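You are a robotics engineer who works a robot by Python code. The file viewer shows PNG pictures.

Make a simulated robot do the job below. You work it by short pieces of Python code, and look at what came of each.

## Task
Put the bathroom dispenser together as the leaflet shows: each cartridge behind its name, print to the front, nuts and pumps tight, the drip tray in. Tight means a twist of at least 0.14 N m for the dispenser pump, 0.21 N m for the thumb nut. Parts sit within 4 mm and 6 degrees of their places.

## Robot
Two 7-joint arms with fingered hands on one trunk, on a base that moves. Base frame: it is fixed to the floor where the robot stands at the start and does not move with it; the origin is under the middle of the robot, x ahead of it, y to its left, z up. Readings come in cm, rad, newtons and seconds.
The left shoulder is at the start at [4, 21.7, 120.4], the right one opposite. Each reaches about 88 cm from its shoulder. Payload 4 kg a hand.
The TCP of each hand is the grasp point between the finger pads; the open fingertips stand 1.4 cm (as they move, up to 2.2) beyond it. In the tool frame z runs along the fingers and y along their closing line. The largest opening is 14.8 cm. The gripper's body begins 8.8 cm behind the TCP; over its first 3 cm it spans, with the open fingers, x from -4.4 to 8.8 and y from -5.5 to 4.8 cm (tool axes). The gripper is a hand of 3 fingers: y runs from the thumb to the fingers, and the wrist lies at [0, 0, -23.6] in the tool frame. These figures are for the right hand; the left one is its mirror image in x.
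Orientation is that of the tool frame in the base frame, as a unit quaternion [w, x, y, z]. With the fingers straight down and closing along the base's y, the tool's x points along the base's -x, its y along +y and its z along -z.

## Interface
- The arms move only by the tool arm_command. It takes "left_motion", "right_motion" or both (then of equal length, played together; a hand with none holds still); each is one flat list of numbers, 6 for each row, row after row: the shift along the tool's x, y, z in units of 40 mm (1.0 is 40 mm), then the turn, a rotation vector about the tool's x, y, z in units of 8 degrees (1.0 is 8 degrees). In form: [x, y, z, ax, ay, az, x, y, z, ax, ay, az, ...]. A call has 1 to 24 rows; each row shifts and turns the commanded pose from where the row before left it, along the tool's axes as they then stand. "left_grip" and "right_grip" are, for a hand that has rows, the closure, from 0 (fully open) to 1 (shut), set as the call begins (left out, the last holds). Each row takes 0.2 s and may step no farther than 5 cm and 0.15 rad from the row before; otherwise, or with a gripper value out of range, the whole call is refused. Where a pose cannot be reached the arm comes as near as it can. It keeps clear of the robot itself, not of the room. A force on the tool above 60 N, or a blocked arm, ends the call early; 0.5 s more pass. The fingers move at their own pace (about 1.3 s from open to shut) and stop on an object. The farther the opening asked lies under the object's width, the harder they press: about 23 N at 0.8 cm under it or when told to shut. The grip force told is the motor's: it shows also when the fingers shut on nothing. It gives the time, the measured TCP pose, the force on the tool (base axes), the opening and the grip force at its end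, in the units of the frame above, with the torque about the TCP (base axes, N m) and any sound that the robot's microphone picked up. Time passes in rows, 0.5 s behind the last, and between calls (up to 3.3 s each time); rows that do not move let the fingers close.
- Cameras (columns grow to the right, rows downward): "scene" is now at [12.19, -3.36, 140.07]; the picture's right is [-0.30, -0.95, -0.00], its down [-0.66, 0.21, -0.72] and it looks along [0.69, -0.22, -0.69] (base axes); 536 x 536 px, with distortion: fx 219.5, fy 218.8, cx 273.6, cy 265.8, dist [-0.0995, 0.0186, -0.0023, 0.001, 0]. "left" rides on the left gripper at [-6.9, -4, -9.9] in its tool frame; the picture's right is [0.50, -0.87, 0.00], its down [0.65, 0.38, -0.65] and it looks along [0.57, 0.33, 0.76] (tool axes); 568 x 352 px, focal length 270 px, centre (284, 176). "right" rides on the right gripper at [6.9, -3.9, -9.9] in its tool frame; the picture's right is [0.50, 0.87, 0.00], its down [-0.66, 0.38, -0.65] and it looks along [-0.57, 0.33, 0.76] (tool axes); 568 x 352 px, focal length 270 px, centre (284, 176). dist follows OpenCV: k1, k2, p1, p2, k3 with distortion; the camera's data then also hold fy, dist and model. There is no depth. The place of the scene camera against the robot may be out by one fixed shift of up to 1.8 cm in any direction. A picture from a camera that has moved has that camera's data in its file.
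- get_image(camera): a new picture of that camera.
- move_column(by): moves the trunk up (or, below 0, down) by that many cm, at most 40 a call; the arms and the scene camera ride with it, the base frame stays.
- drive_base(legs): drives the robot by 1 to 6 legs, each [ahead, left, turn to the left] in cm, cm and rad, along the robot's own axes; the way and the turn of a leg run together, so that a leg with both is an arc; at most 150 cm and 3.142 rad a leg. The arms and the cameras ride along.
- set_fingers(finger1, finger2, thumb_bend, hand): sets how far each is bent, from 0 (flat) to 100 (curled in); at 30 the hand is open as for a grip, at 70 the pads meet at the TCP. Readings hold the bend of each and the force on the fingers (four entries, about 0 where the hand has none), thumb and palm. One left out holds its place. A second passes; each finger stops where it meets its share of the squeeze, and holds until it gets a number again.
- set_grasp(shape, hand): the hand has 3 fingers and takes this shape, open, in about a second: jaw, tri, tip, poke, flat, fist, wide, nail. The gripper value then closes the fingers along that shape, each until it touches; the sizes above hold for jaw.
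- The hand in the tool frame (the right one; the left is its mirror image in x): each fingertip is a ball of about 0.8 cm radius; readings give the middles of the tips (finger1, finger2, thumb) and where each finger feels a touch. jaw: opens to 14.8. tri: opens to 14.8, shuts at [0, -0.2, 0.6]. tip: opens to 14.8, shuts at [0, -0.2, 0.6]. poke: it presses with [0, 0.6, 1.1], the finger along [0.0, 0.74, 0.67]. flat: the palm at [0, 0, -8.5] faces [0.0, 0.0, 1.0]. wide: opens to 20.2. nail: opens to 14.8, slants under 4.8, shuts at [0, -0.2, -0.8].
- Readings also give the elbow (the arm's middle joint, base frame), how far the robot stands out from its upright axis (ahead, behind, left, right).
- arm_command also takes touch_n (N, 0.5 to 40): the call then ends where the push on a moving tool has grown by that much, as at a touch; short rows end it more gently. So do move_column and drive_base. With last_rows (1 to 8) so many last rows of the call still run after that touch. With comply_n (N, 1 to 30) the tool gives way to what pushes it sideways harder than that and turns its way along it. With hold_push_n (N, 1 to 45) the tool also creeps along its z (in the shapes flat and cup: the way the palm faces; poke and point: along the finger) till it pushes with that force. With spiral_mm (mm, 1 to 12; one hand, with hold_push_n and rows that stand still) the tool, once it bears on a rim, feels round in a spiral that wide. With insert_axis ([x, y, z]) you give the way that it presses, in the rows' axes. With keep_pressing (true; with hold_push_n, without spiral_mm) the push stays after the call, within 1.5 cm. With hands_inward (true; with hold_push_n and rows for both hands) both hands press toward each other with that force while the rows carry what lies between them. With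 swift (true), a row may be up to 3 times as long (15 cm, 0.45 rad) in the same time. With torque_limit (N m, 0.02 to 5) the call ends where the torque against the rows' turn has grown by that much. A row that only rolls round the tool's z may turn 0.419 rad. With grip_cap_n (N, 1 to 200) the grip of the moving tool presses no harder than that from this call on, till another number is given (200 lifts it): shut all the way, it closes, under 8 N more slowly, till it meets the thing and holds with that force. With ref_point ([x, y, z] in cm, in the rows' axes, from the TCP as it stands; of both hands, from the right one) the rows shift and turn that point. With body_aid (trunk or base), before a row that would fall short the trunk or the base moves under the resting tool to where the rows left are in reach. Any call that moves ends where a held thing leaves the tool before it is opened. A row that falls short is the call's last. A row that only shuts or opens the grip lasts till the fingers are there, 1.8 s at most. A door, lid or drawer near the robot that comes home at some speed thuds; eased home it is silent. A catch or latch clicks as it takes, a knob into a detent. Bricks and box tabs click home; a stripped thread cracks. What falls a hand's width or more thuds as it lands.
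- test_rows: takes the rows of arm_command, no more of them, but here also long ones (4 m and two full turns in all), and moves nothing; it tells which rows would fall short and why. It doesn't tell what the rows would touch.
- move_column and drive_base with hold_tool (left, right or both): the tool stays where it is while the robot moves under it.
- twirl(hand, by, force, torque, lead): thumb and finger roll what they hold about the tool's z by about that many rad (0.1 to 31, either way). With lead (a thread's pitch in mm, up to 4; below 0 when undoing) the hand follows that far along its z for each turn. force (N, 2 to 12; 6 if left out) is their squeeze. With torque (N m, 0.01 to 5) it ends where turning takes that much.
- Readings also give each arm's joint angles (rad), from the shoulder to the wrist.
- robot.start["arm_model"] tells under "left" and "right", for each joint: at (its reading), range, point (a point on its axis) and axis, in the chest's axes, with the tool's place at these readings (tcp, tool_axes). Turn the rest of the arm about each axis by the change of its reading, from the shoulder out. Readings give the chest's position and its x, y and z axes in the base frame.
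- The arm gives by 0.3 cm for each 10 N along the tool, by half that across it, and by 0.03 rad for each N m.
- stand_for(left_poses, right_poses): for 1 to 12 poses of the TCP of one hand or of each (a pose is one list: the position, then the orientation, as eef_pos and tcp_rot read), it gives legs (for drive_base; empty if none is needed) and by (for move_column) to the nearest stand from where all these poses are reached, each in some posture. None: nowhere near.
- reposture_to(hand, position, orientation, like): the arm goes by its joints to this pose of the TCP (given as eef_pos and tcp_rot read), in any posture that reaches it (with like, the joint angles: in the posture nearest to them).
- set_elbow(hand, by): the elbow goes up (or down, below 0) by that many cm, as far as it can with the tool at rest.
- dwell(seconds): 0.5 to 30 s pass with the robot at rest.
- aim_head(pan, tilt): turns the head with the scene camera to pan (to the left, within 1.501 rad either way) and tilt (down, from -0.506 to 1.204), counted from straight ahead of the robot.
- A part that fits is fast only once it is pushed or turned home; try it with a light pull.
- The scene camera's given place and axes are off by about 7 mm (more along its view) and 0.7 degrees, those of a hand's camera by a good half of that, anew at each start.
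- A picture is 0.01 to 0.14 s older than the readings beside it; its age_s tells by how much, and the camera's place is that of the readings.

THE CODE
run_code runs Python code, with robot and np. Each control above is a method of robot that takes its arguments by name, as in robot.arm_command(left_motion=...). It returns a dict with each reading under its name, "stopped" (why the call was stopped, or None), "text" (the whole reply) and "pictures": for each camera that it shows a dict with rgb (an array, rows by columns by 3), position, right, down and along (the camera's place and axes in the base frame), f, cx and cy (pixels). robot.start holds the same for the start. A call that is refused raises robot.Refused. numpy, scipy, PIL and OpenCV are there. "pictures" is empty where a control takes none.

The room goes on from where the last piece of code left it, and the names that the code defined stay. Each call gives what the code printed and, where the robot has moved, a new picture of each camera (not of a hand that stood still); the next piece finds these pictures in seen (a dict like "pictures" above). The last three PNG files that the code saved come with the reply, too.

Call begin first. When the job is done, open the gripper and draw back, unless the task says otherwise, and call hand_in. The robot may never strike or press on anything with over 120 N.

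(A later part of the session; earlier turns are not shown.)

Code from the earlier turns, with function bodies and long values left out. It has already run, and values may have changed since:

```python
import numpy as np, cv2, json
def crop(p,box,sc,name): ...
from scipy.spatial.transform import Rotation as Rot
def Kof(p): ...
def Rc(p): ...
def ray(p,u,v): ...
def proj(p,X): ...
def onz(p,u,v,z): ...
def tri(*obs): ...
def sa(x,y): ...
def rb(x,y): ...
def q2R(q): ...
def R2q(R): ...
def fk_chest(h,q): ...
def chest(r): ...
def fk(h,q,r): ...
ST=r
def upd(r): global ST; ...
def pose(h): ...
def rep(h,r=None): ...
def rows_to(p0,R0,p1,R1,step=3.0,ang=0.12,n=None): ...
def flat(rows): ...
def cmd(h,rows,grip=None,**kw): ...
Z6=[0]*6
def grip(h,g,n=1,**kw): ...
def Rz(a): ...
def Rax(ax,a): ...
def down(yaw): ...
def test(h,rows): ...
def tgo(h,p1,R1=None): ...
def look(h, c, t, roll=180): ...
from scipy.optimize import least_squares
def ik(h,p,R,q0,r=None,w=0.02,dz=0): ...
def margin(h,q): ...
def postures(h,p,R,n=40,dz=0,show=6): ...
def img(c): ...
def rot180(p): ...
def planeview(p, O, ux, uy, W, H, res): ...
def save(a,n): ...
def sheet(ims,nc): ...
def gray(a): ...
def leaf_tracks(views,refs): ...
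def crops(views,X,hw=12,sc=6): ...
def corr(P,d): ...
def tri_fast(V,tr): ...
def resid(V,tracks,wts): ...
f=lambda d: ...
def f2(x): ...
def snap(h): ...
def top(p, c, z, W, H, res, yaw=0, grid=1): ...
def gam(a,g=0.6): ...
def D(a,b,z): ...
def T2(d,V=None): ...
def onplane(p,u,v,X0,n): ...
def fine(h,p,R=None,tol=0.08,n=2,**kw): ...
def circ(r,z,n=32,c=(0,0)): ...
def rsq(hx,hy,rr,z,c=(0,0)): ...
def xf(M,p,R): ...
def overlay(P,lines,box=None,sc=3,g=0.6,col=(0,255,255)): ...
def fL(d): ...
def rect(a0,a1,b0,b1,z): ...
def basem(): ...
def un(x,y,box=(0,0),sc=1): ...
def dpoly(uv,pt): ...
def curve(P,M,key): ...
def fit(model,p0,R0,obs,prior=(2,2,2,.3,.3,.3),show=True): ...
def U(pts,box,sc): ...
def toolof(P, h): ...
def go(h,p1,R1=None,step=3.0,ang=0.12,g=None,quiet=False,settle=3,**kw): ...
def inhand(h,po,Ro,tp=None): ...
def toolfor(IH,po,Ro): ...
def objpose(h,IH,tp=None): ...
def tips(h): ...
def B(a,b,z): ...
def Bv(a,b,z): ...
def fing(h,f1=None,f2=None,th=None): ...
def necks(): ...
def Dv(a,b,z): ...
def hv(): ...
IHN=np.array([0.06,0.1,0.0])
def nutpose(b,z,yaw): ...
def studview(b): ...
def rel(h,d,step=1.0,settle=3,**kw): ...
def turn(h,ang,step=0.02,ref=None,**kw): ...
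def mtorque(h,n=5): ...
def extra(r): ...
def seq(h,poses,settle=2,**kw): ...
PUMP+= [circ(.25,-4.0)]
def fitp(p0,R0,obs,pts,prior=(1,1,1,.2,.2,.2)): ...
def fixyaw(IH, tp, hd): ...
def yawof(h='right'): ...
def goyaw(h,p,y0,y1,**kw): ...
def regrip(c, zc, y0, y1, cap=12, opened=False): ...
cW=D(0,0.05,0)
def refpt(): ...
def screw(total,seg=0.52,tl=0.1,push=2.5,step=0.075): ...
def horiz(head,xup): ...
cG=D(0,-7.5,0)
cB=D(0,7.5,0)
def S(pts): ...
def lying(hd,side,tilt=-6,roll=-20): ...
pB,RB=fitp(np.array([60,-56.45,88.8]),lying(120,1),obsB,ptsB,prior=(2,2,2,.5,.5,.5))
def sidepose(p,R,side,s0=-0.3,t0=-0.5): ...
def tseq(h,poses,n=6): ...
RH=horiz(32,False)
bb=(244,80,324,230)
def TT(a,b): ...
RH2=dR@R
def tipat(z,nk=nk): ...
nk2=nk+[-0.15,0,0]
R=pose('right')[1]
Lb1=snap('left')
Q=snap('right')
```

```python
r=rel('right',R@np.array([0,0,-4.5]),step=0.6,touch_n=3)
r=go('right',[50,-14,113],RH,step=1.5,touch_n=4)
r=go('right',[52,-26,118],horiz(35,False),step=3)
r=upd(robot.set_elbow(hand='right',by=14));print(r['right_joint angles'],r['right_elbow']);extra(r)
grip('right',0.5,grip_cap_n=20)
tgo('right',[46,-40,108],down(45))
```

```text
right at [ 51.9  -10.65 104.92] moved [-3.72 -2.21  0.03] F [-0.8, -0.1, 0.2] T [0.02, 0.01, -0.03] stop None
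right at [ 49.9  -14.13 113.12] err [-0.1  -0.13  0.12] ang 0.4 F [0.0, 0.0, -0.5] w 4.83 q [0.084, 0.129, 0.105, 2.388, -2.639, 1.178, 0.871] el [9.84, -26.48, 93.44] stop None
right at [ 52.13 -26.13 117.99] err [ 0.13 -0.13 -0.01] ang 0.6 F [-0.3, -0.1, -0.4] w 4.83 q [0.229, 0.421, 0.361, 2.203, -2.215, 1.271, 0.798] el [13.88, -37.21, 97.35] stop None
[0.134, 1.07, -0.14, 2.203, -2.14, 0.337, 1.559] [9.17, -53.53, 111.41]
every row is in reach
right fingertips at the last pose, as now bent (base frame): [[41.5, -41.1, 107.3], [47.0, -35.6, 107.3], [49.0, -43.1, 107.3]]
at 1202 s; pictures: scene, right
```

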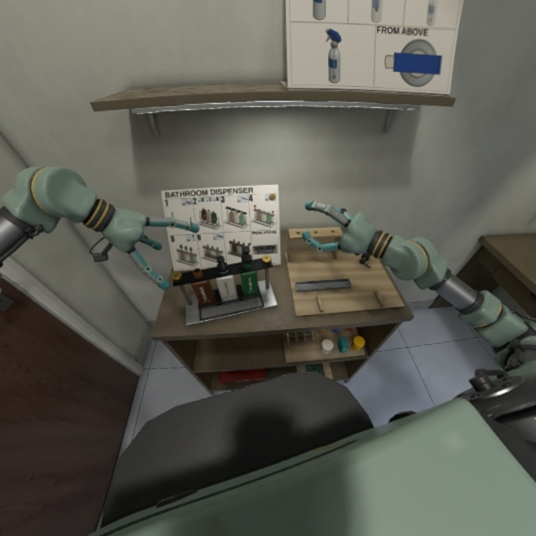

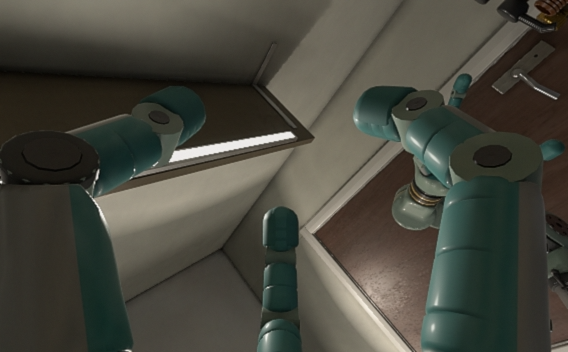

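```python
r=go('right',[46,-40,108],down(45))
for hd in (10,22):
    for z in (118,105):
        print(hd,z);postures('right',np.r_[cB[:2],z],horiz(hd,True),n=60,show=8)
gB,yB=sidepose(pB,RB,1);print(gB,yB)
tseq('right',[([56,-52,100],down(0)),(np.r_[gB[:2],94],down(yB)),(np.r_[gB[:2],88.5],down(yB))])
```

```text
right at [ 45.71 -39.9  107.74] err [-0.29  0.1  -0.26] ang 0.5 F [1.4, 0.6, -0.1] w 7.41 q [1.325, 1.129, -1.129, 1.801, -2.45, 2.272, 0.609] el [21.64, -53.47, 125.27] stop None
10 118
[ 1.31  0.19 -1.65  2.01  2.18  2.02 -0.66] m 0.51 elbow [ 39.15 -25.67 119.09]
[ 1.4   0.18 -1.75  2.01  2.22  2.06 -0.58] m 0.51 elbow [ 39.85 -25.29 121.96]
[ 1.47  0.17 -1.83  2.01  0.53 -2.09 -2.22] m 0.51 elbow [ 40.24 -24.8  124.21]
[ 1.47  0.17 -1.82  2.01  0.53 -2.09 -2.23] m 0.51 elbow [ 40.23 -24.81 124.17]
[ 1.48  0.16 -1.84  2.01  2.25  2.09 -0.5 ] m 0.51 elbow [ 40.28 -24.71 124.5 ]
[ 1.45  0.17 -1.8   2.01  2.24  2.08 -0.53] m 0.51 elbow [ 40.14 -24.95 123.56]
[ 1.31  0.19 -1.65  2.01  0.39 -2.02 -2.46] m 0.51 elbow [ 39.15 -25.68 119.08]
[ 0.68  0.01 -0.94  2.01  2.13  1.53 -1.21] m 0.41 elbow [ 28.33 -19.4  101.28]
10 105
[ 1.14  0.17 -1.85  1.79  0.1  -1.9  -2.31] m 0.57 elbow [ 36.83 -24.87 112.66]
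[ 0.63  0.14 -1.2   1.79  1.97  1.38 -0.69] m 0.55 elbow [ 26.48 -24.13  99.78]
[ 1.34  0.08 -2.11  1.79  2.11  2.06 -0.22] m 0.46 elbow [ 39.26 -22.08 118.63]
[ 1.41  0.03 -2.21  1.79  0.47 -2.11 -1.83] m 0.35 elbow [ 39.85 -20.4  121.07]
[ 0.3  -0.09 -0.74  1.79  2.06  0.9  -0.97] m 0.31 elbow [ 16.71 -16.41  94.62]
[ 0.88  0.2  -1.51  1.79 -0.18 -1.64 -2.7 ] m 0.30 elbow [ 32.07 -25.84 105.44]
[ 1.46 -0.   -2.27  1.79  2.2   2.14 -0.08] m 0.29 elbow [ 40.07 -19.22 122.54]
[ 1.46 -0.   -2.28  1.79  2.21  2.14 -0.08] m 0.29 elbow [ 40.07 -19.16 122.6 ]
22 118
[ 0.61  0.05 -0.78  2.06  0.06 -1.25  2.52] m 0.45 elbow [ 26.58 -21.52  99.74]
[ 1.52  0.29 -1.89  2.06  0.28 -1.71 -2.35] m 0.45 elbow [ 39.7  -29.38 125.92]
[ 1.5   0.3  -1.86  2.06  2.37  1.7  -0.28] m 0.45 elbow [ 39.58 -29.62 125.12]
[ 1.47  0.31 -1.82  2.06  2.37  1.69 -0.31] m 0.45 elbow [ 39.4  -29.89 124.1 ]
[ 1.25  0.33 -1.57  2.06  2.37  1.6  -0.53] m 0.45 elbow [ 37.69 -30.69 117.45]
[ 1.76  0.18 -2.17  2.06  0.4  -1.8  -1.99] m 0.39 elbow [ 40.06 -25.61 133.7 ]
[ 0.68  0.12 -0.87  2.06  2.48  1.29 -1.19] m 0.39 elbow [ 28.4  -23.75 101.35]
[ 0.54 -0.02 -0.69  2.06  2.55  1.2  -1.44] m 0.31 elbow [ 24.72 -19.01  98.49]
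22 105
[ 1.08  0.31 -1.76  1.84  2.11  1.48 -0.24] m 0.67 elbow [ 35.23 -29.97 111.38]
[ 0.63  0.26 -1.16  1.84  2.19  1.06 -0.61] m 0.66 elbow [ 26.17 -28.35 100.23]
[ 1.29  0.24 -2.04  1.84 -0.02 -1.67 -2.21] m 0.53 elbow [ 38.34 -27.76 117.42]
[ 0.35  0.06 -0.75  1.84 -0.33 -0.76  2.49] m 0.46 elbow [ 18.52 -21.77  94.96]
[ 0.33  0.04 -0.72  1.84  2.45  0.73 -1.09] m 0.41 elbow [ 17.88 -21.    94.7 ]
[ 1.38  0.19 -2.16  1.84  2.14  1.75 -0.  ] m 0.40 elbow [ 39.37 -26.09 120.13]
[ 0.32  0.03 -0.7   1.84  2.47  0.72 -1.12] m 0.40 elbow [ 17.6  -20.65  94.59]
[ 1.03  0.32 -1.68  1.84 -0.22 -1.43 -2.61] m 0.39 elbow [ 34.27 -30.23 109.85]
[ 60.41 -56.48  89.  ] -57.7039349534769
right hand would fall short: row 11, 12, 13, 14, 15, 16, 17, 18 (row 11: the arm is stretched; short by 1.6 cm and 0.175 rad; no clear posture reaches the last pose from here; it does with the base 7.1 cm ahead and -7.1 to the left; it does with the tool turned by [-0.105, -0.506, 0.0] rad about the base axes; with body_aid the robot looks for a place from which the rows are in reach)
right fingertips at the last pose, as now bent (base frame): [[60.3, -51.9, 88.1], [64.5, -58.5, 88.0], [56.8, -58.8, 88.0]]
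at 1205 s; pictures: scene, right
```

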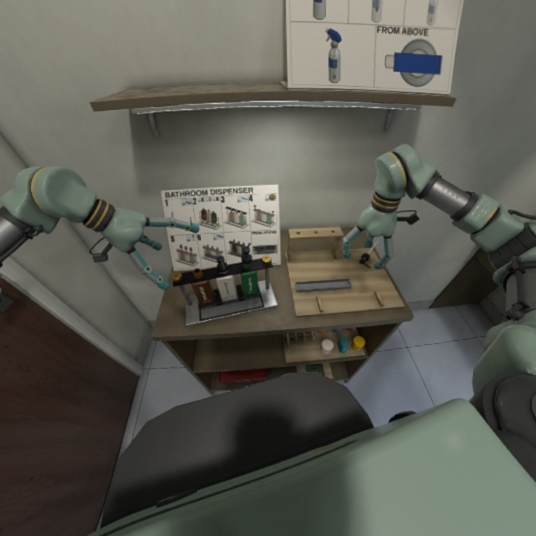

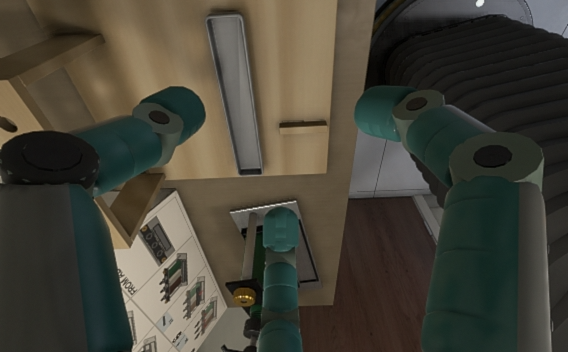

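```python
pLc,RLc=look('left',D(-26,30,114),D(-9,0,106),180);print(pLc);tgo('left',pLc,RLc)
r=go('left',pLc,RLc)
r=upd(robot.drive_base(legs=[[9,0,0]]));print(r['robot x, y, heading'],r['stopped'],pose('right')[0],pose('left')[0]);extra(r)
grip('right',0.5,grip_cap_n=20)
r=seq('right',[([52,-24,111],down(45)),(np.r_[cG[:2],110.0],down(45))],settle=4)
V1=snap('right');L1=snap('left')
save(sheet([cv2.resize(gam(P['rgb'],0.6),None,fx=2,fy=2,interpolation=cv2.INTER_CUBIC) for P in (V1,L1)],1),'a.png')
```

```text
[ 38.57  18.57 110.66]
every row is in reach
left fingertips at the last pose, as now bent (base frame): [[31.0, 18.0, 107.4], [42.0, 12.6, 114.6], [43.5, 24.7, 107.4]]
left at [ 38.6   18.74 110.57] err [ 0.03  0.17 -0.09] ang 0.2 F [0.2, 0.1, 0.3] w 14.78 q [1.127, 1.21, -0.984, 2.433, -2.004, 1.382, 1.813] el [18.53, 54.78, 123.54] stop None
[8.68, -0.05, 0.002] None [ 54.4  -39.82 108.02] [ 47.19  18.7  110.66]
right at [ 57.68  -9.27 110.17] err [-0.14 -0.31  0.17] ang 0.3 F [0.2, 0.1, -0.6] T [-0.02, 0.01, -0.02] q [1.506, 0.438, -1.297, 1.751, -2.428, 2.293, 1.246] stop None
at 1214 s; pictures: scene, right, left, a.png
```

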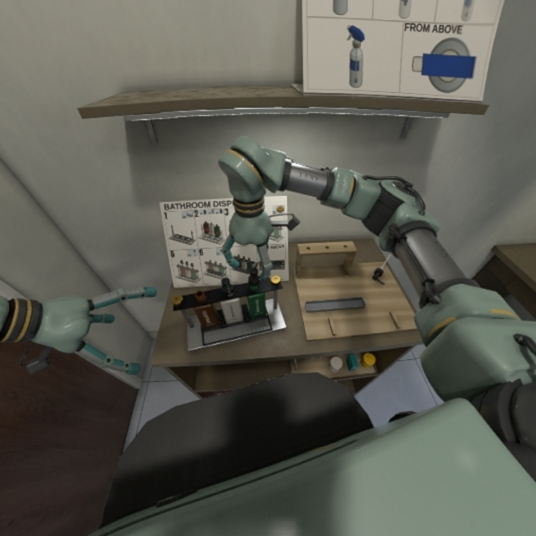

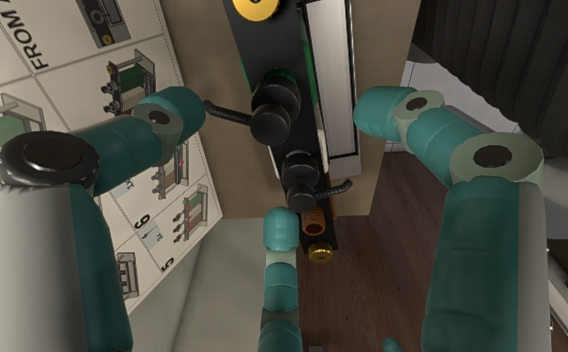

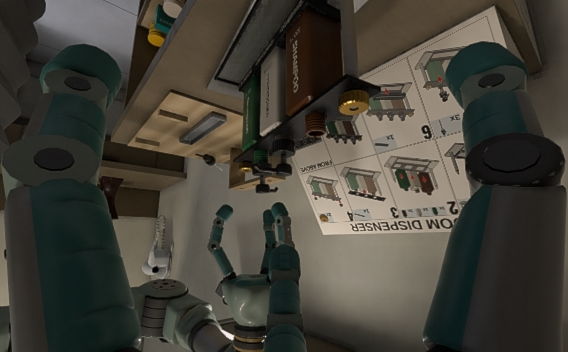

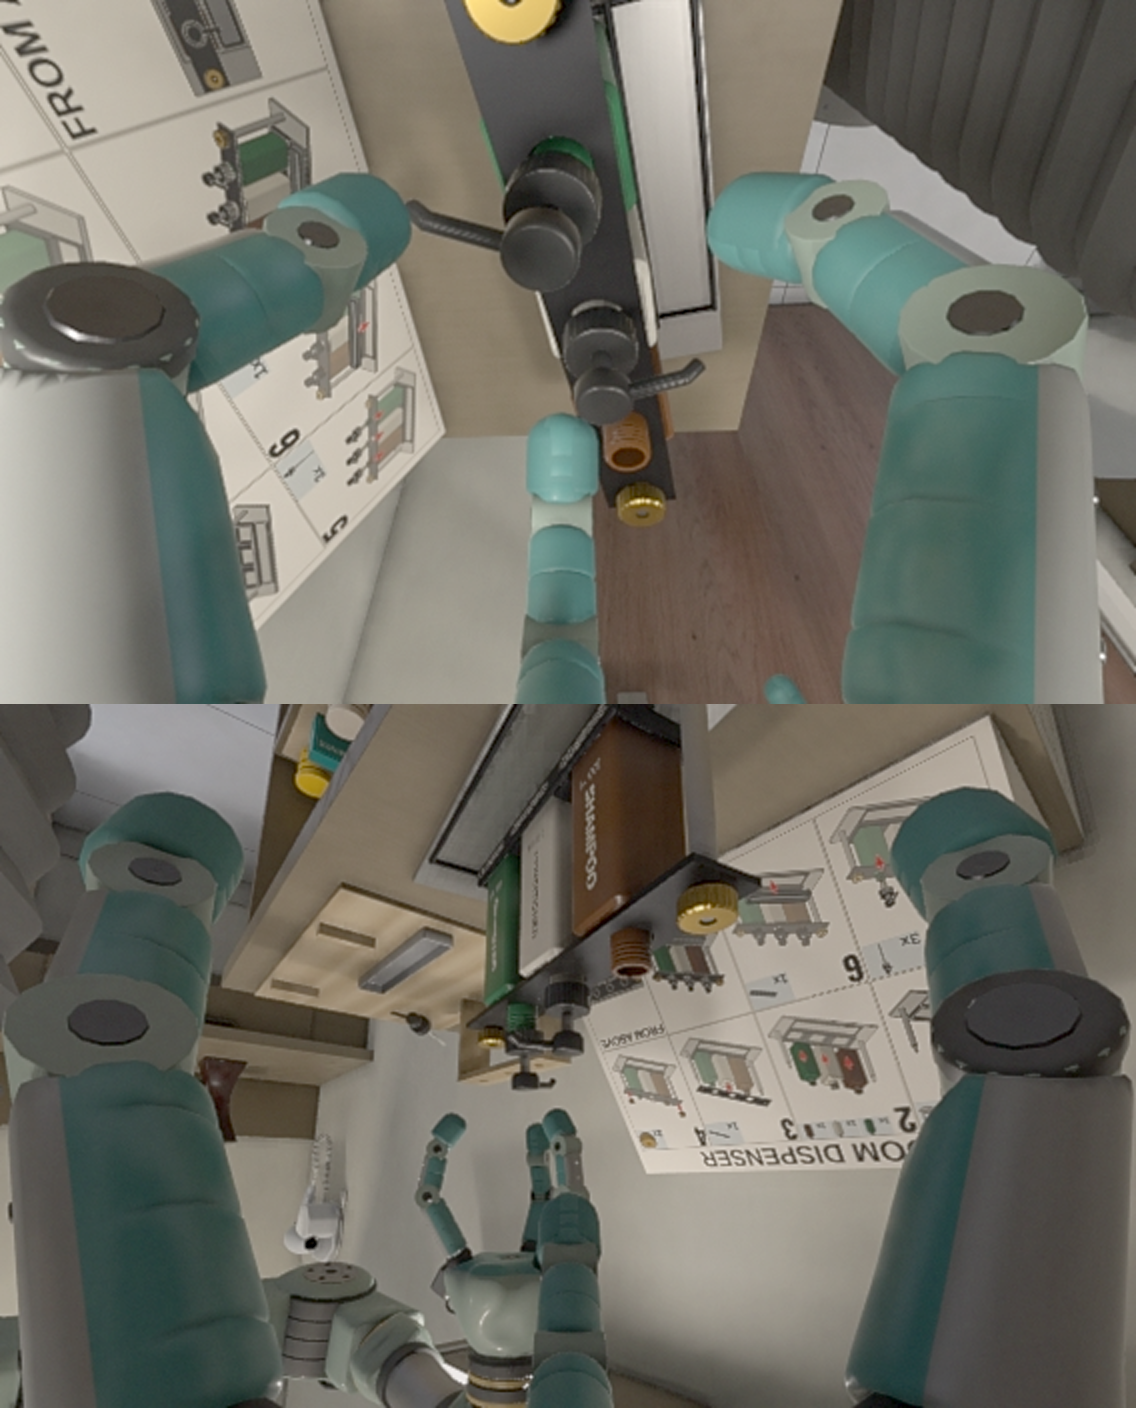

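```python
r=goyaw('right',np.r_[cG[:2],110.0],45,122);V2=snap('right')
r=goyaw('right',np.r_[cG[:2],110.0],122,2);V3=snap('right')
bx=(190,30,350,190)
M=necks()+xf(PUMP,np.r_[cW[:2]+[0.1,0],101.7],Rz(185.4))
save(np.vstack([np.hstack([overlay(P,[],bx,4) for P in (V1,V2,V3)]),np.hstack([overlay(P,M,bx,4) for P in (V1,V2,V3)])]),'a.png')
```

```text
at 1222 s; pictures: scene, right, a.png
```

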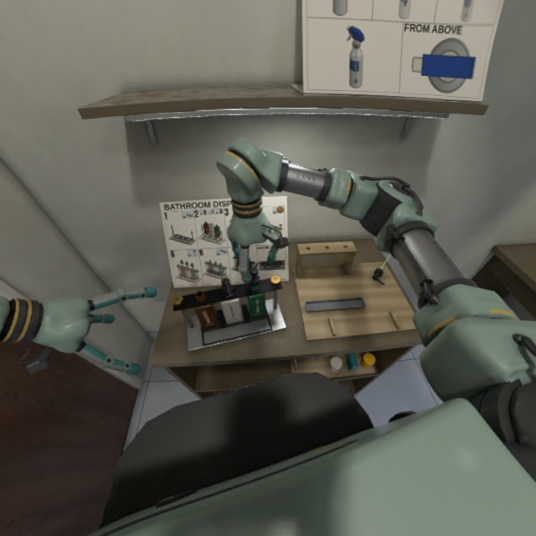

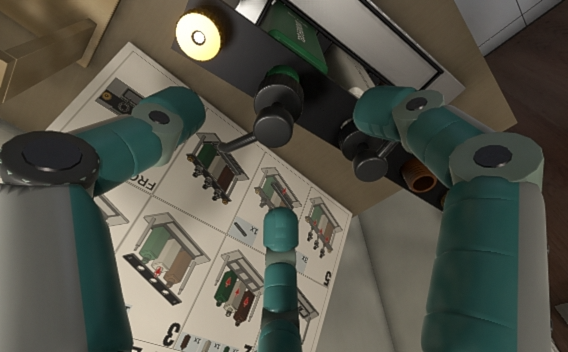

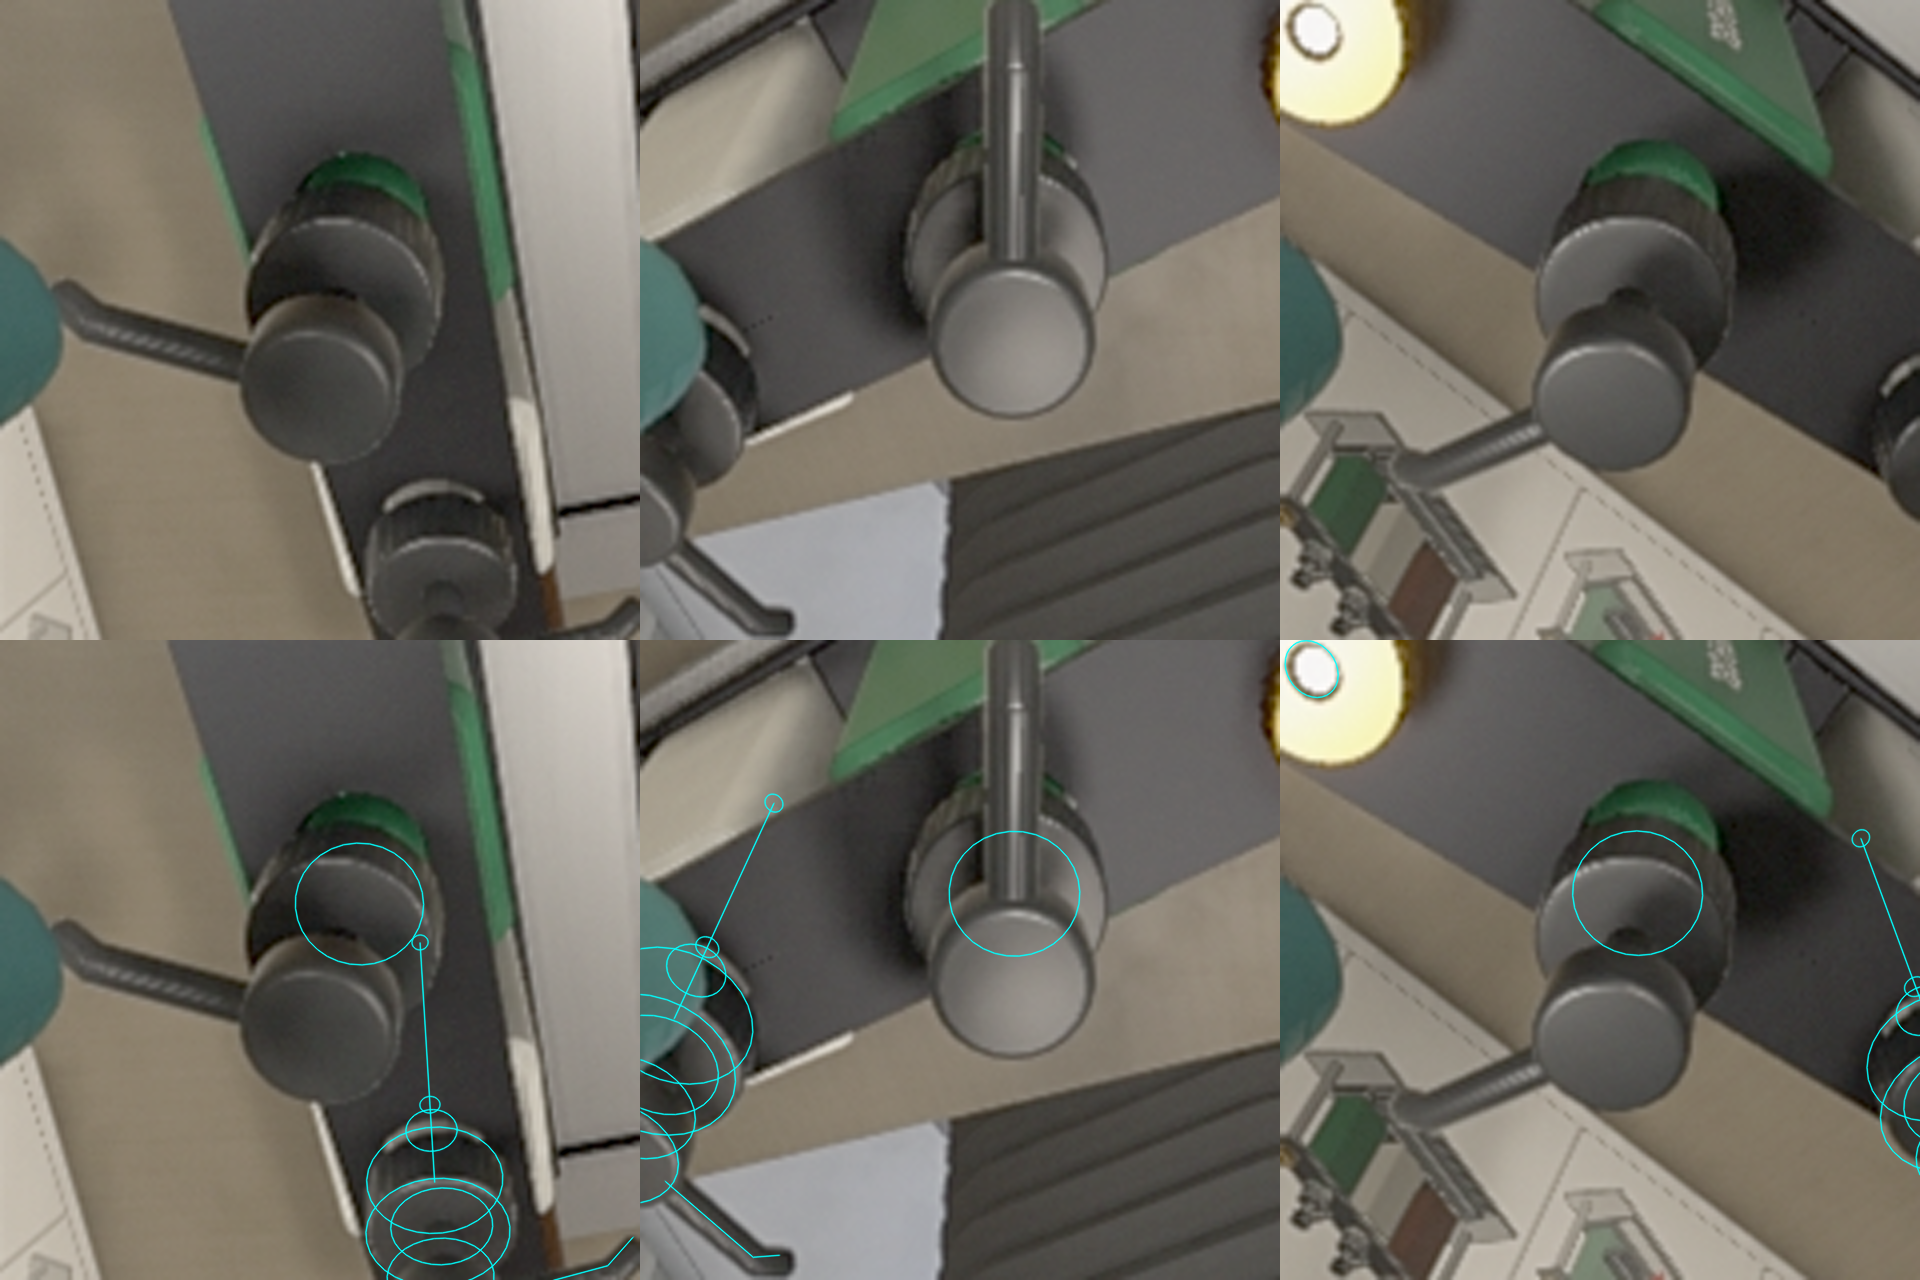

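```python
def K(pts,i): return [un(x-640*i,y,bx,4) for x,y in pts]
obs=[(V1,(0,1),K([(247,290),(262,235),(300,193),(350,181),(405,197),(435,240),(443,285),(432,345)],0)),
     (V1,(2,3),K([(241,385),(262,438),(325,464),(380,445),(401,395),(395,335),(335,293),(270,315)],0)),
     (V2,(0,1),K([(904,250),(920,190),(960,150),(1060,165),(1095,205),(1108,260),(915,300)],1)),
     (V2,(2,3),K([(929,335),(950,390),(1012,418),(1075,390),(1096,335),(1080,275),(945,275)],1)),
     (V3,(0,1),K([(1536,290),(1550,230),(1590,183),(1650,172),(1705,200),(1733,255),(1730,320)],2)),
     (V3,(2,3),K([(1533,400),(1555,448),(1615,470),(1672,448),(1692,390),(1680,330),(1560,330)],2)),
     (V1,4,K([(220,358),(110,325)],0)),(V2,4,K([(1012,230),(1013,70)],1)),(V3,4,K([(1520,428),(1440,462)],2))]
pA2,RA2=fitp(np.r_[cG[:2],102.9],Rz(332),obs,[],prior=(1,1,1,.3,.3,.3))
print(RA2[:,2],np.degrees(np.arctan2(RA2[1,0],RA2[0,0])))
# neck base ring
nb=[(V1,K([(305,185),(330,158),(360,152),(400,165),(425,200)],0)),(V3,K([(1588,175),(1615,148),(1655,139),(1695,155),(1720,195)],2)),(V2,K([(965,143),(1055,140),(1075,162)],1))]
def f(x):
    c=circ(np.r_[x[:2],100.25],x[2]) if False else np.c_[x[0]+x[2]*np.cos(np.linspace(0,6.283,60)),x[1]+x[2]*np.sin(np.linspace(0,6.283,60)),np.full(60,100.3)]
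    return [dpoly(proj(P,c),pt) for P,pp in nb for pt in pp]
so=least_squares(f,np.r_[cG[:2],1.25]);print('neck',so.x,so.fun.std(),cG)
M=xf(PUMP,pA2,RA2)
save(np.hstack([overlay(P,M,bx,4) for P in (V1,V2,V3)]),'a.png')
```

```text
fit [ 58.05  -8.91 103.21] euler [-30.     4.71   0.23] rms 1.27 max 3.4
[ 0.07 -0.04  1.  ] -29.99740632351283
neck [57.89 -8.77  1.37] 1.1236765140057117 [57.82 -8.96  0.  ]
at 1222 s; pictures: a.png
```

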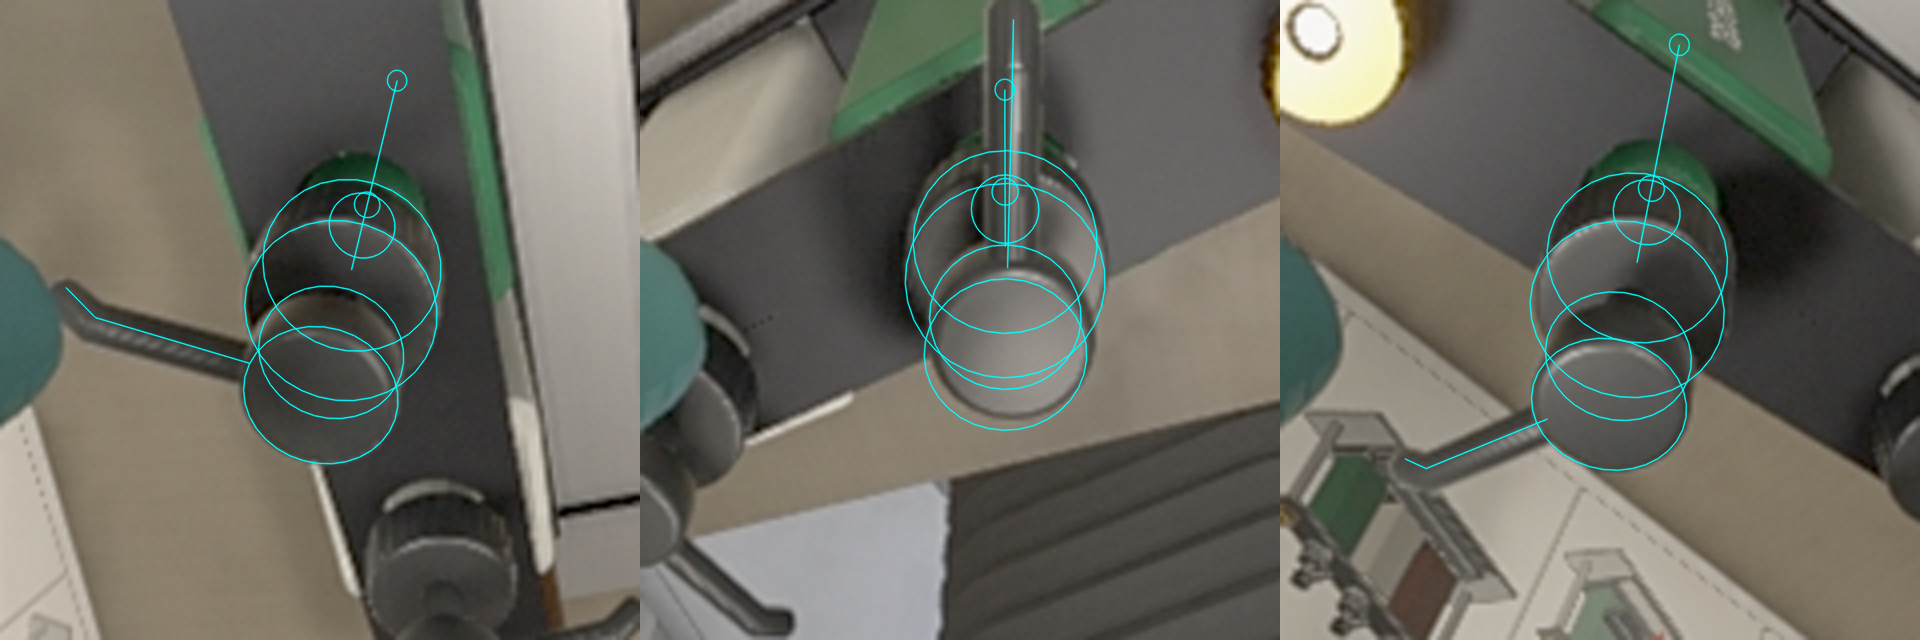

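```python
cG2=np.array([57.87,-8.82,0])
dR=Rot.align_vectors([RA2[:,2]],[[0,0,1.]])[0].as_matrix();Rg=dR@down(0)
grip('right',0.67,grip_cap_n=20)
pg=lambda h:pA2+RA2[:,2]*h-Rg@IHN
r=go('right',pg(6.3),Rg,step=1.0)
r=go('right',pg(2.2),Rg,step=0.8,touch_n=2.5)
if not r['stopped']:
    r=go('right',pg(0.65),Rg,step=0.4,touch_n=2.5)
    grip('right',1.0,grip_cap_n=4);tips('right');grip('right',1.0,n=3,grip_cap_n=10);tips('right')
V4=snap('right');L4=snap('left')
save(np.hstack([overlay(V4,xf(PUMP,pA2,RA2),(170,70,370,270),4),overlay(L4,[],(230,130,330,230),8)]),'a.png')
```

```text
right at [ 58.48  -9.17 109.54] err [-0.07  0.12  0.06] ang 0.4 F [0.6, 0.0, -0.3] w 4.85 q [1.482, 0.431, -1.279, 1.653, -2.384, 2.281, 1.958] el [47.0, -34.43, 126.45] stop None
right at [ 58.22  -9.22 105.41] err [-0.04 -0.11  0.02] ang 0.3 F [0.0, 0.1, -0.2] w 4.85 q [1.398, 0.438, -1.286, 1.676, -2.421, 2.222, 1.998] el [46.86, -34.78, 123.21] stop None
right at [ 58.24  -8.91 103.92] err [0.08 0.13 0.07] ang 0.4 F [-0.1, -0.4, 0.0] w 4.85 q [1.363, 0.436, -1.286, 1.676, -2.433, 2.19, 2.011] el [46.28, -34.84, 122.24] stop None
tips r [2.23 2.25 1.9 ] z [0.53 0.64 0.63] ff [3.9, 3.6, 0.1, 0.0, 4.1, 0.0] w 2.66 F [-0.4, 0.0, -0.4]
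tips r [2.25 2.02 1.93] z [0.59 0.64 0.61] ff [9.2, 8.8, 0.0, 0.1, 8.9, 0.0] w 2.66 F [0.1, 0.4, 0.8]
at 1230 s; pictures: scene, right, a.png
```

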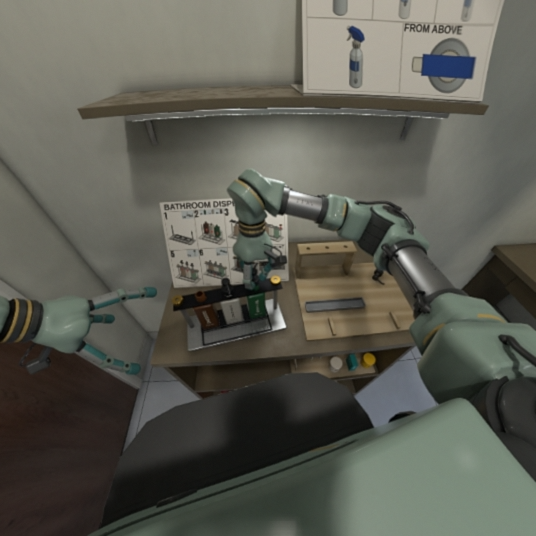

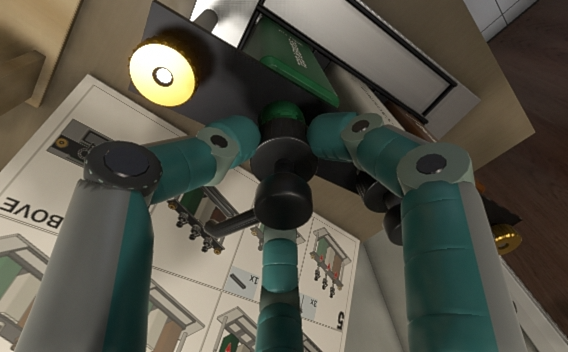

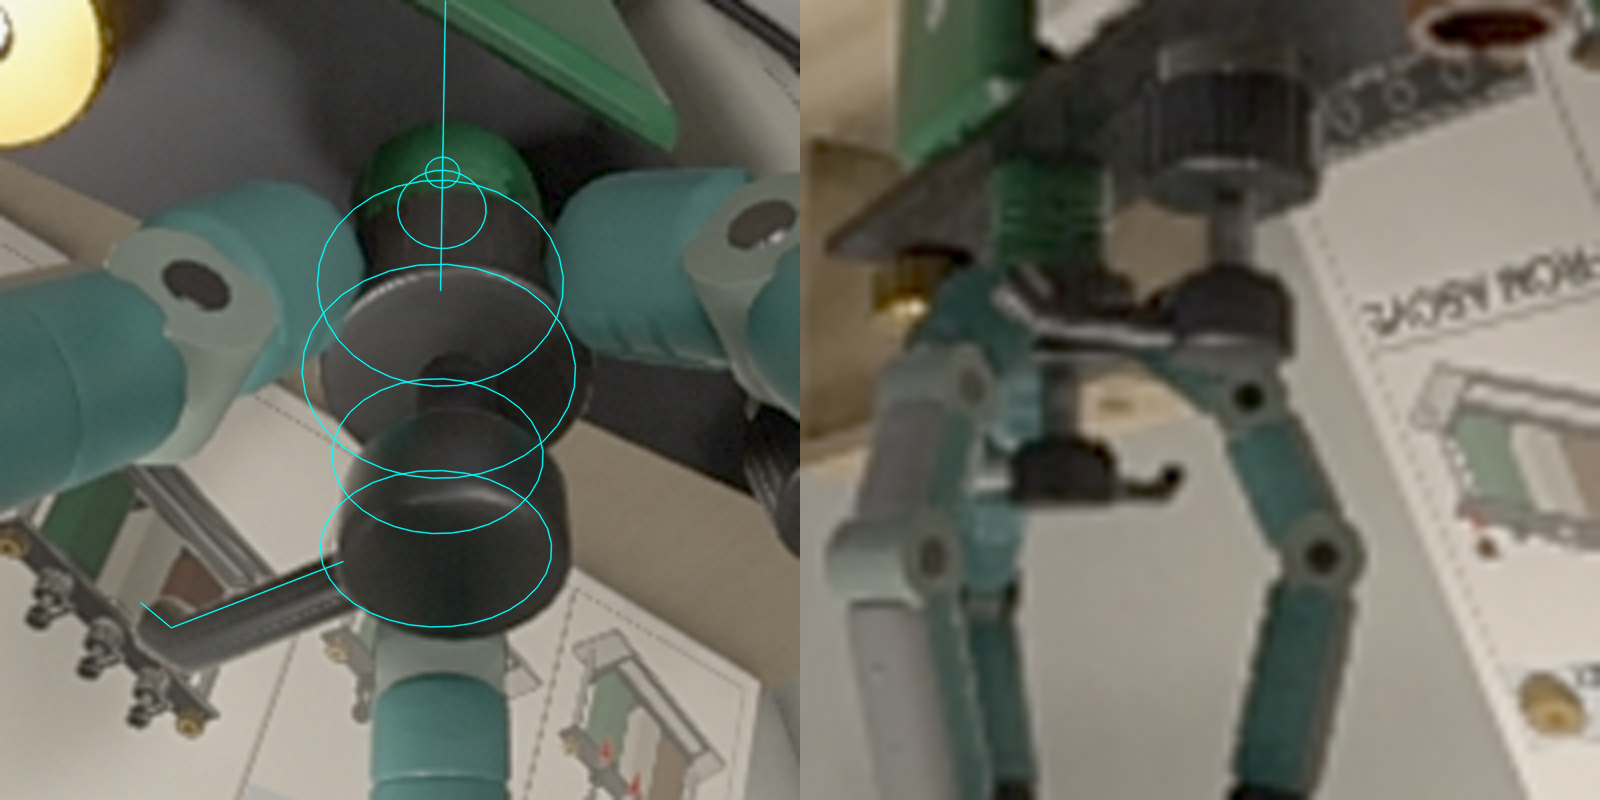

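```python
ref=refpt();print(ref)
fA=lambda y,z:np.r_[cG2[:2],z]-down(y)@ref
r=go('right',fA(0,104.6),down(0),step=0.3,ang=0.03,touch_n=3);tips('right')
for y in (25,50,75,100,125,150,175,200):
    r=go('right',fA(y,104.6),down(y),ang=0.09,settle=0 if y<200 else 4,quiet=y<200,touch_n=4)
    if r['stopped']:break
tips('right')
V5=snap('right');L5=snap('left');bx=(170,70,370,270)
p,R=pose('right');M=xf(PUMP,p+R@(ref+[0,0,0.65]),Rz(170))
save(np.hstack([overlay(V5,M,bx,4),overlay(V5,[],bx,4)]),'a.png')
```

```text
[0.19 0.23 0.  ]
right at [ 58.08  -9.27 104.54] err [ 0.02 -0.22 -0.06] ang 0.3 F [-0.3, 0.4, 0.4] w 2.66 q [1.393, 0.44, -1.316, 1.749, -2.485, 2.206, 2.058] el [46.53, -34.81, 123.15] stop None
tips r [2.25 2.02 1.93] z [0.59 0.64 0.61] ff [9.2, 9.0, 0.0, 0.0, 8.8, 0.0] w 2.66 F [-0.3, 0.4, 0.4]
right at [ 57.59  -8.65 104.72] err [-0.02  0.02  0.12] ang 0.4 F [0.9, 0.7, 0.1] w 2.65 q [1.728, 0.428, -1.787, 1.756, -1.969, 1.679, -1.122] el [46.84, -34.32, 133.1] stop None
tips r [2.21 2.16 1.93] z [0.46 0.59 0.61] ff [9.7, 9.0, 0.0, 0.0, 8.6, 0.0] w 2.65 F [0.9, 0.7, 0.1]
at 1245 s; pictures: scene, right, a.png
```

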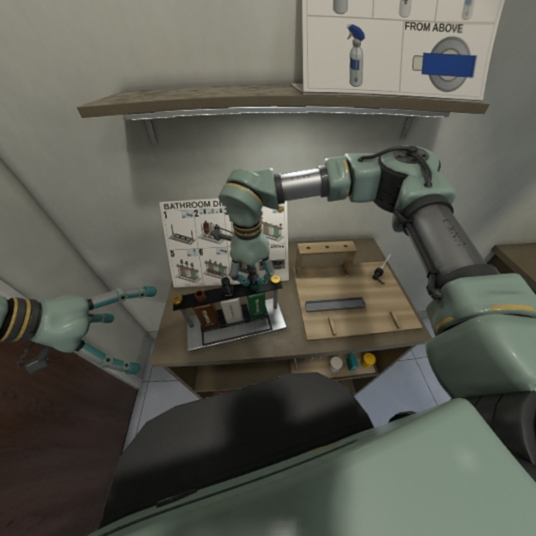

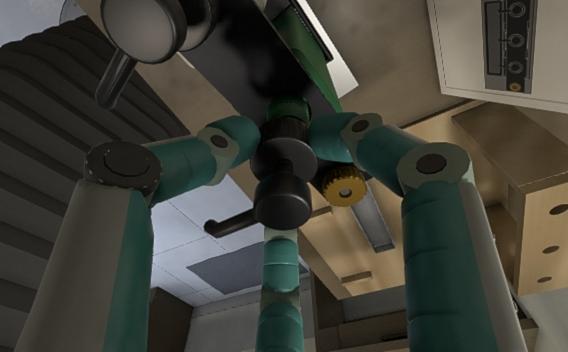

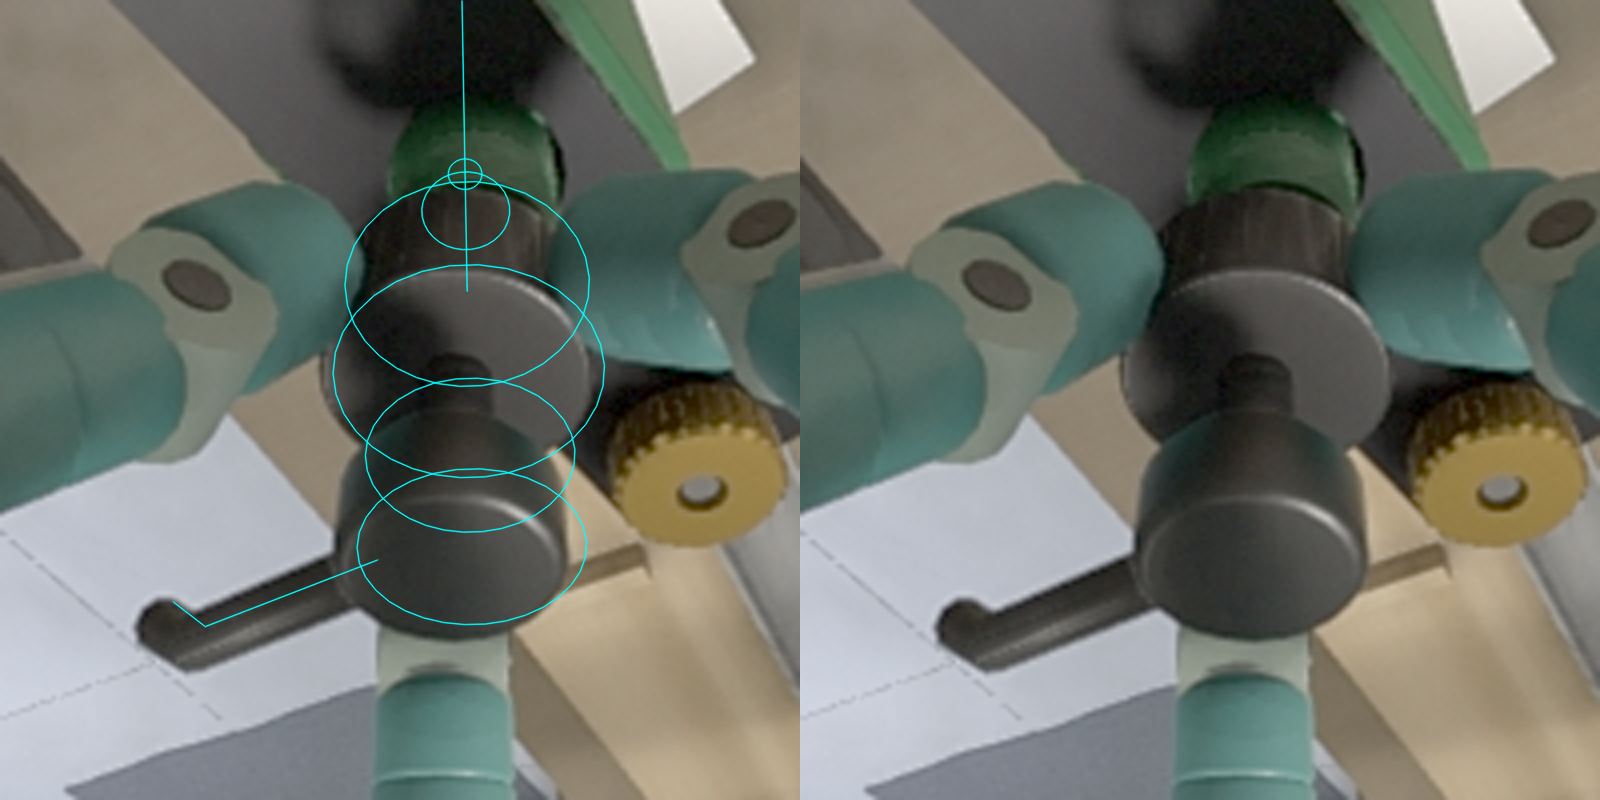

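```python
R=pose('right')[1]
r=rel('right',R@np.array([0.1,0.17,0]),step=0.1)
r=rel('right',[0,0,-1.9],step=0.15,touch_n=3)
r=cmd('right',[Z6]*8,hold_push_n=4);rep('right')
V6=snap('right');L6=snap('left')
p,R=pose('right');M=xf(PUMP,p+R@np.array([0.12,0.11,0.65]),Rz(170))
save(np.hstack([overlay(V6,M,bx,4),overlay(L6,[],(230,130,330,230),8)]),'a.png')
```

```text
right at [ 57.72  -8.73 104.61] moved [ 0.13 -0.08 -0.11] F [0.7, 0.3, -0.2] T [0.03, 0.01, 0.01] stop None
right at [ 57.58  -8.86 103.74] moved [-0.14 -0.13 -0.87] F [0.3, -0.1, 1.1] T [0.01, -0.03, 0.03] stop stopped in row 10 (right hand): the force on the tool changed by as much as was asked; the commanded pose now lies on the row's line, as far along as the tool got
  > stopped in row 10 (right hand): the force on the tool changed by as much as was asked; the commanded pose now lies on the row's line, as far along as the tool got
right t 1250.1 pos [57.55, -8.85, 103.69] q [0.002, 0.985, 0.171, 0.0] F [-0.5, -0.7, 3.5] T [0.03, -0.02, 0.02] w 2.67 gf 10.1 ff [10.1, 9.3, 0.0, 0.0, 8.6, 0.1] stop: None
at 1250 s; pictures: scene, right, a.png
```

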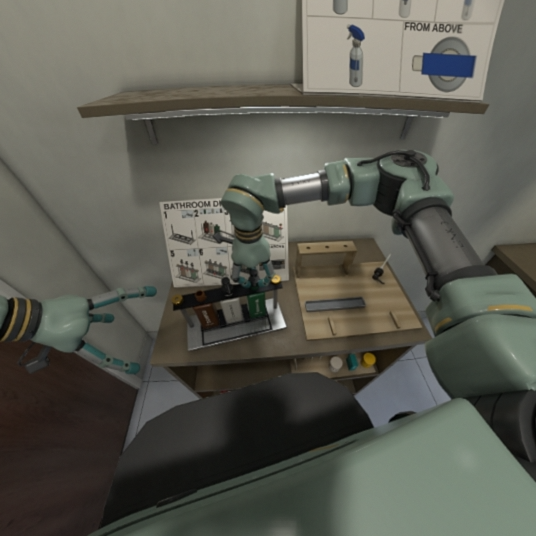

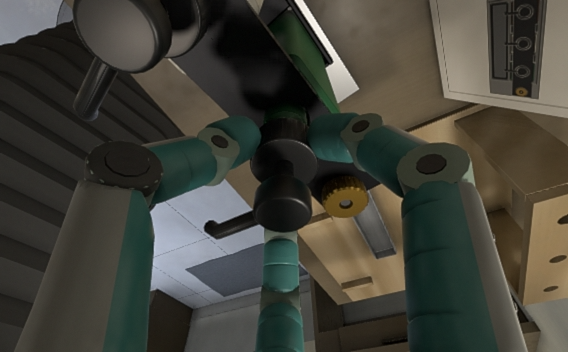

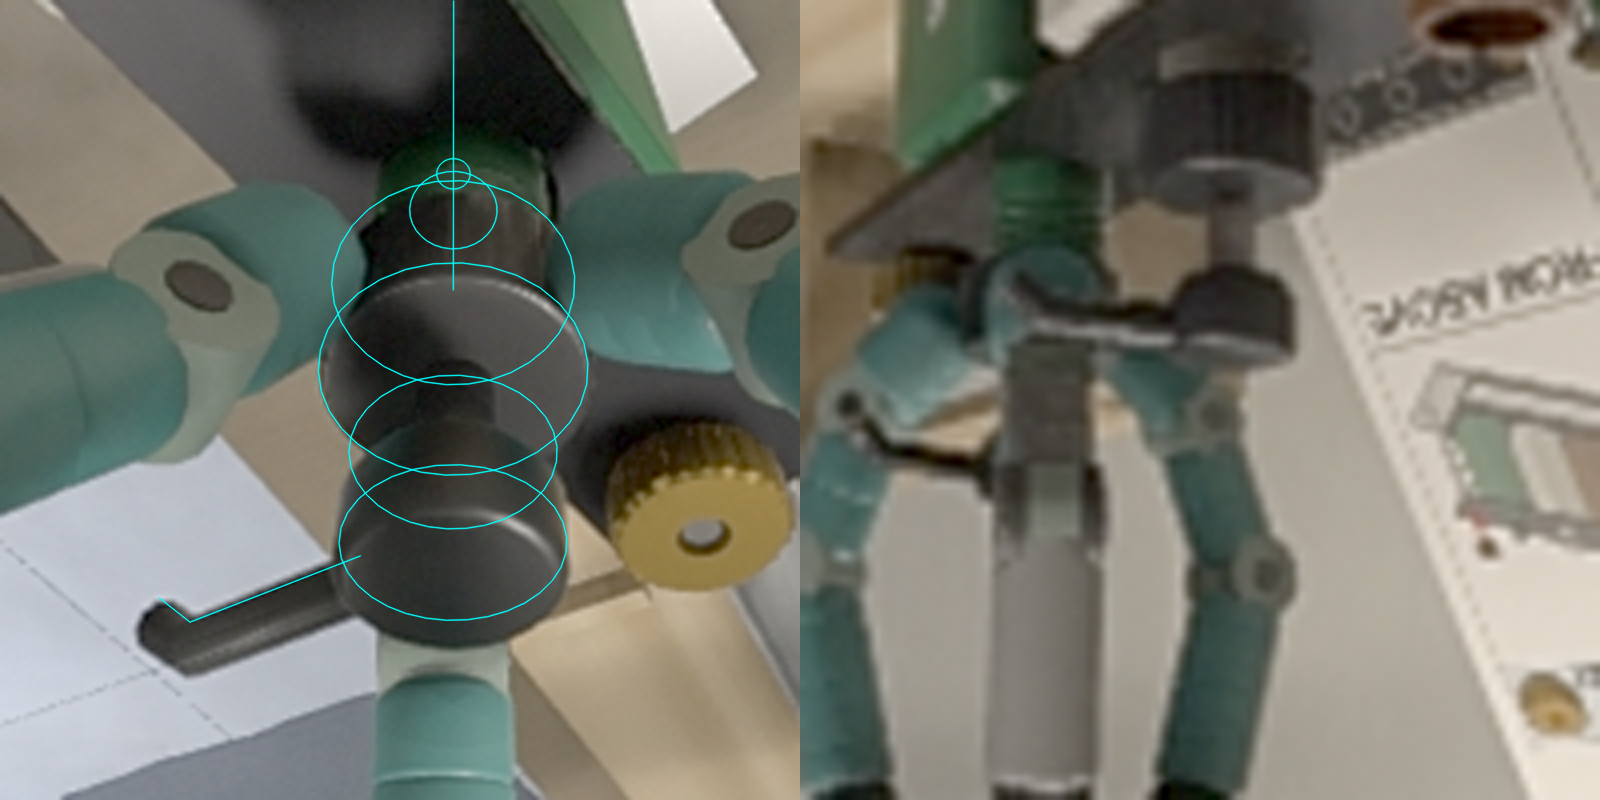

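```python
r=rel('right',[0,0,0.25],step=0.1)
r=go('right',[57.80,-8.80,103.9],pose('right')[1],step=0.1)
r=cmd('right',[Z6]*8,hold_push_n=3);rep('right')
V6=snap('right');L6=snap('left')
p,R=pose('right');M=xf(PUMP,p+R@np.array([0.12,0.11,0.65]),Rz(170))
save(np.hstack([overlay(V6,M,bx,4),overlay(L6,[],(230,130,330,230),8)]),'a.png')
```

```text
right at [ 57.53  -8.87 103.74] moved [-0.02 -0.02  0.05] F [0.1, 0.0, 1.2] T [0.03, -0.01, 0.01] stop None
right at [ 57.79  -8.78 103.98] err [-0.01  0.02  0.08] ang 0.2 F [0.7, 0.2, 0.3] w 2.63 q [1.714, 0.428, -1.796, 1.742, -1.976, 1.665, -1.127] el [46.96, -34.01, 132.45] stop None
right t 1254.8 pos [57.86, -8.75, 103.67] q [0.001, 0.985, 0.171, -0.001] F [0.8, 0.1, 2.6] T [0.02, 0.03, -0.02] w 2.62 gf 9.4 ff [9.6, 8.9, 0.0, 0.0, 8.3, 0.0] stop: None
at 1255 s; pictures: scene, a.png
```

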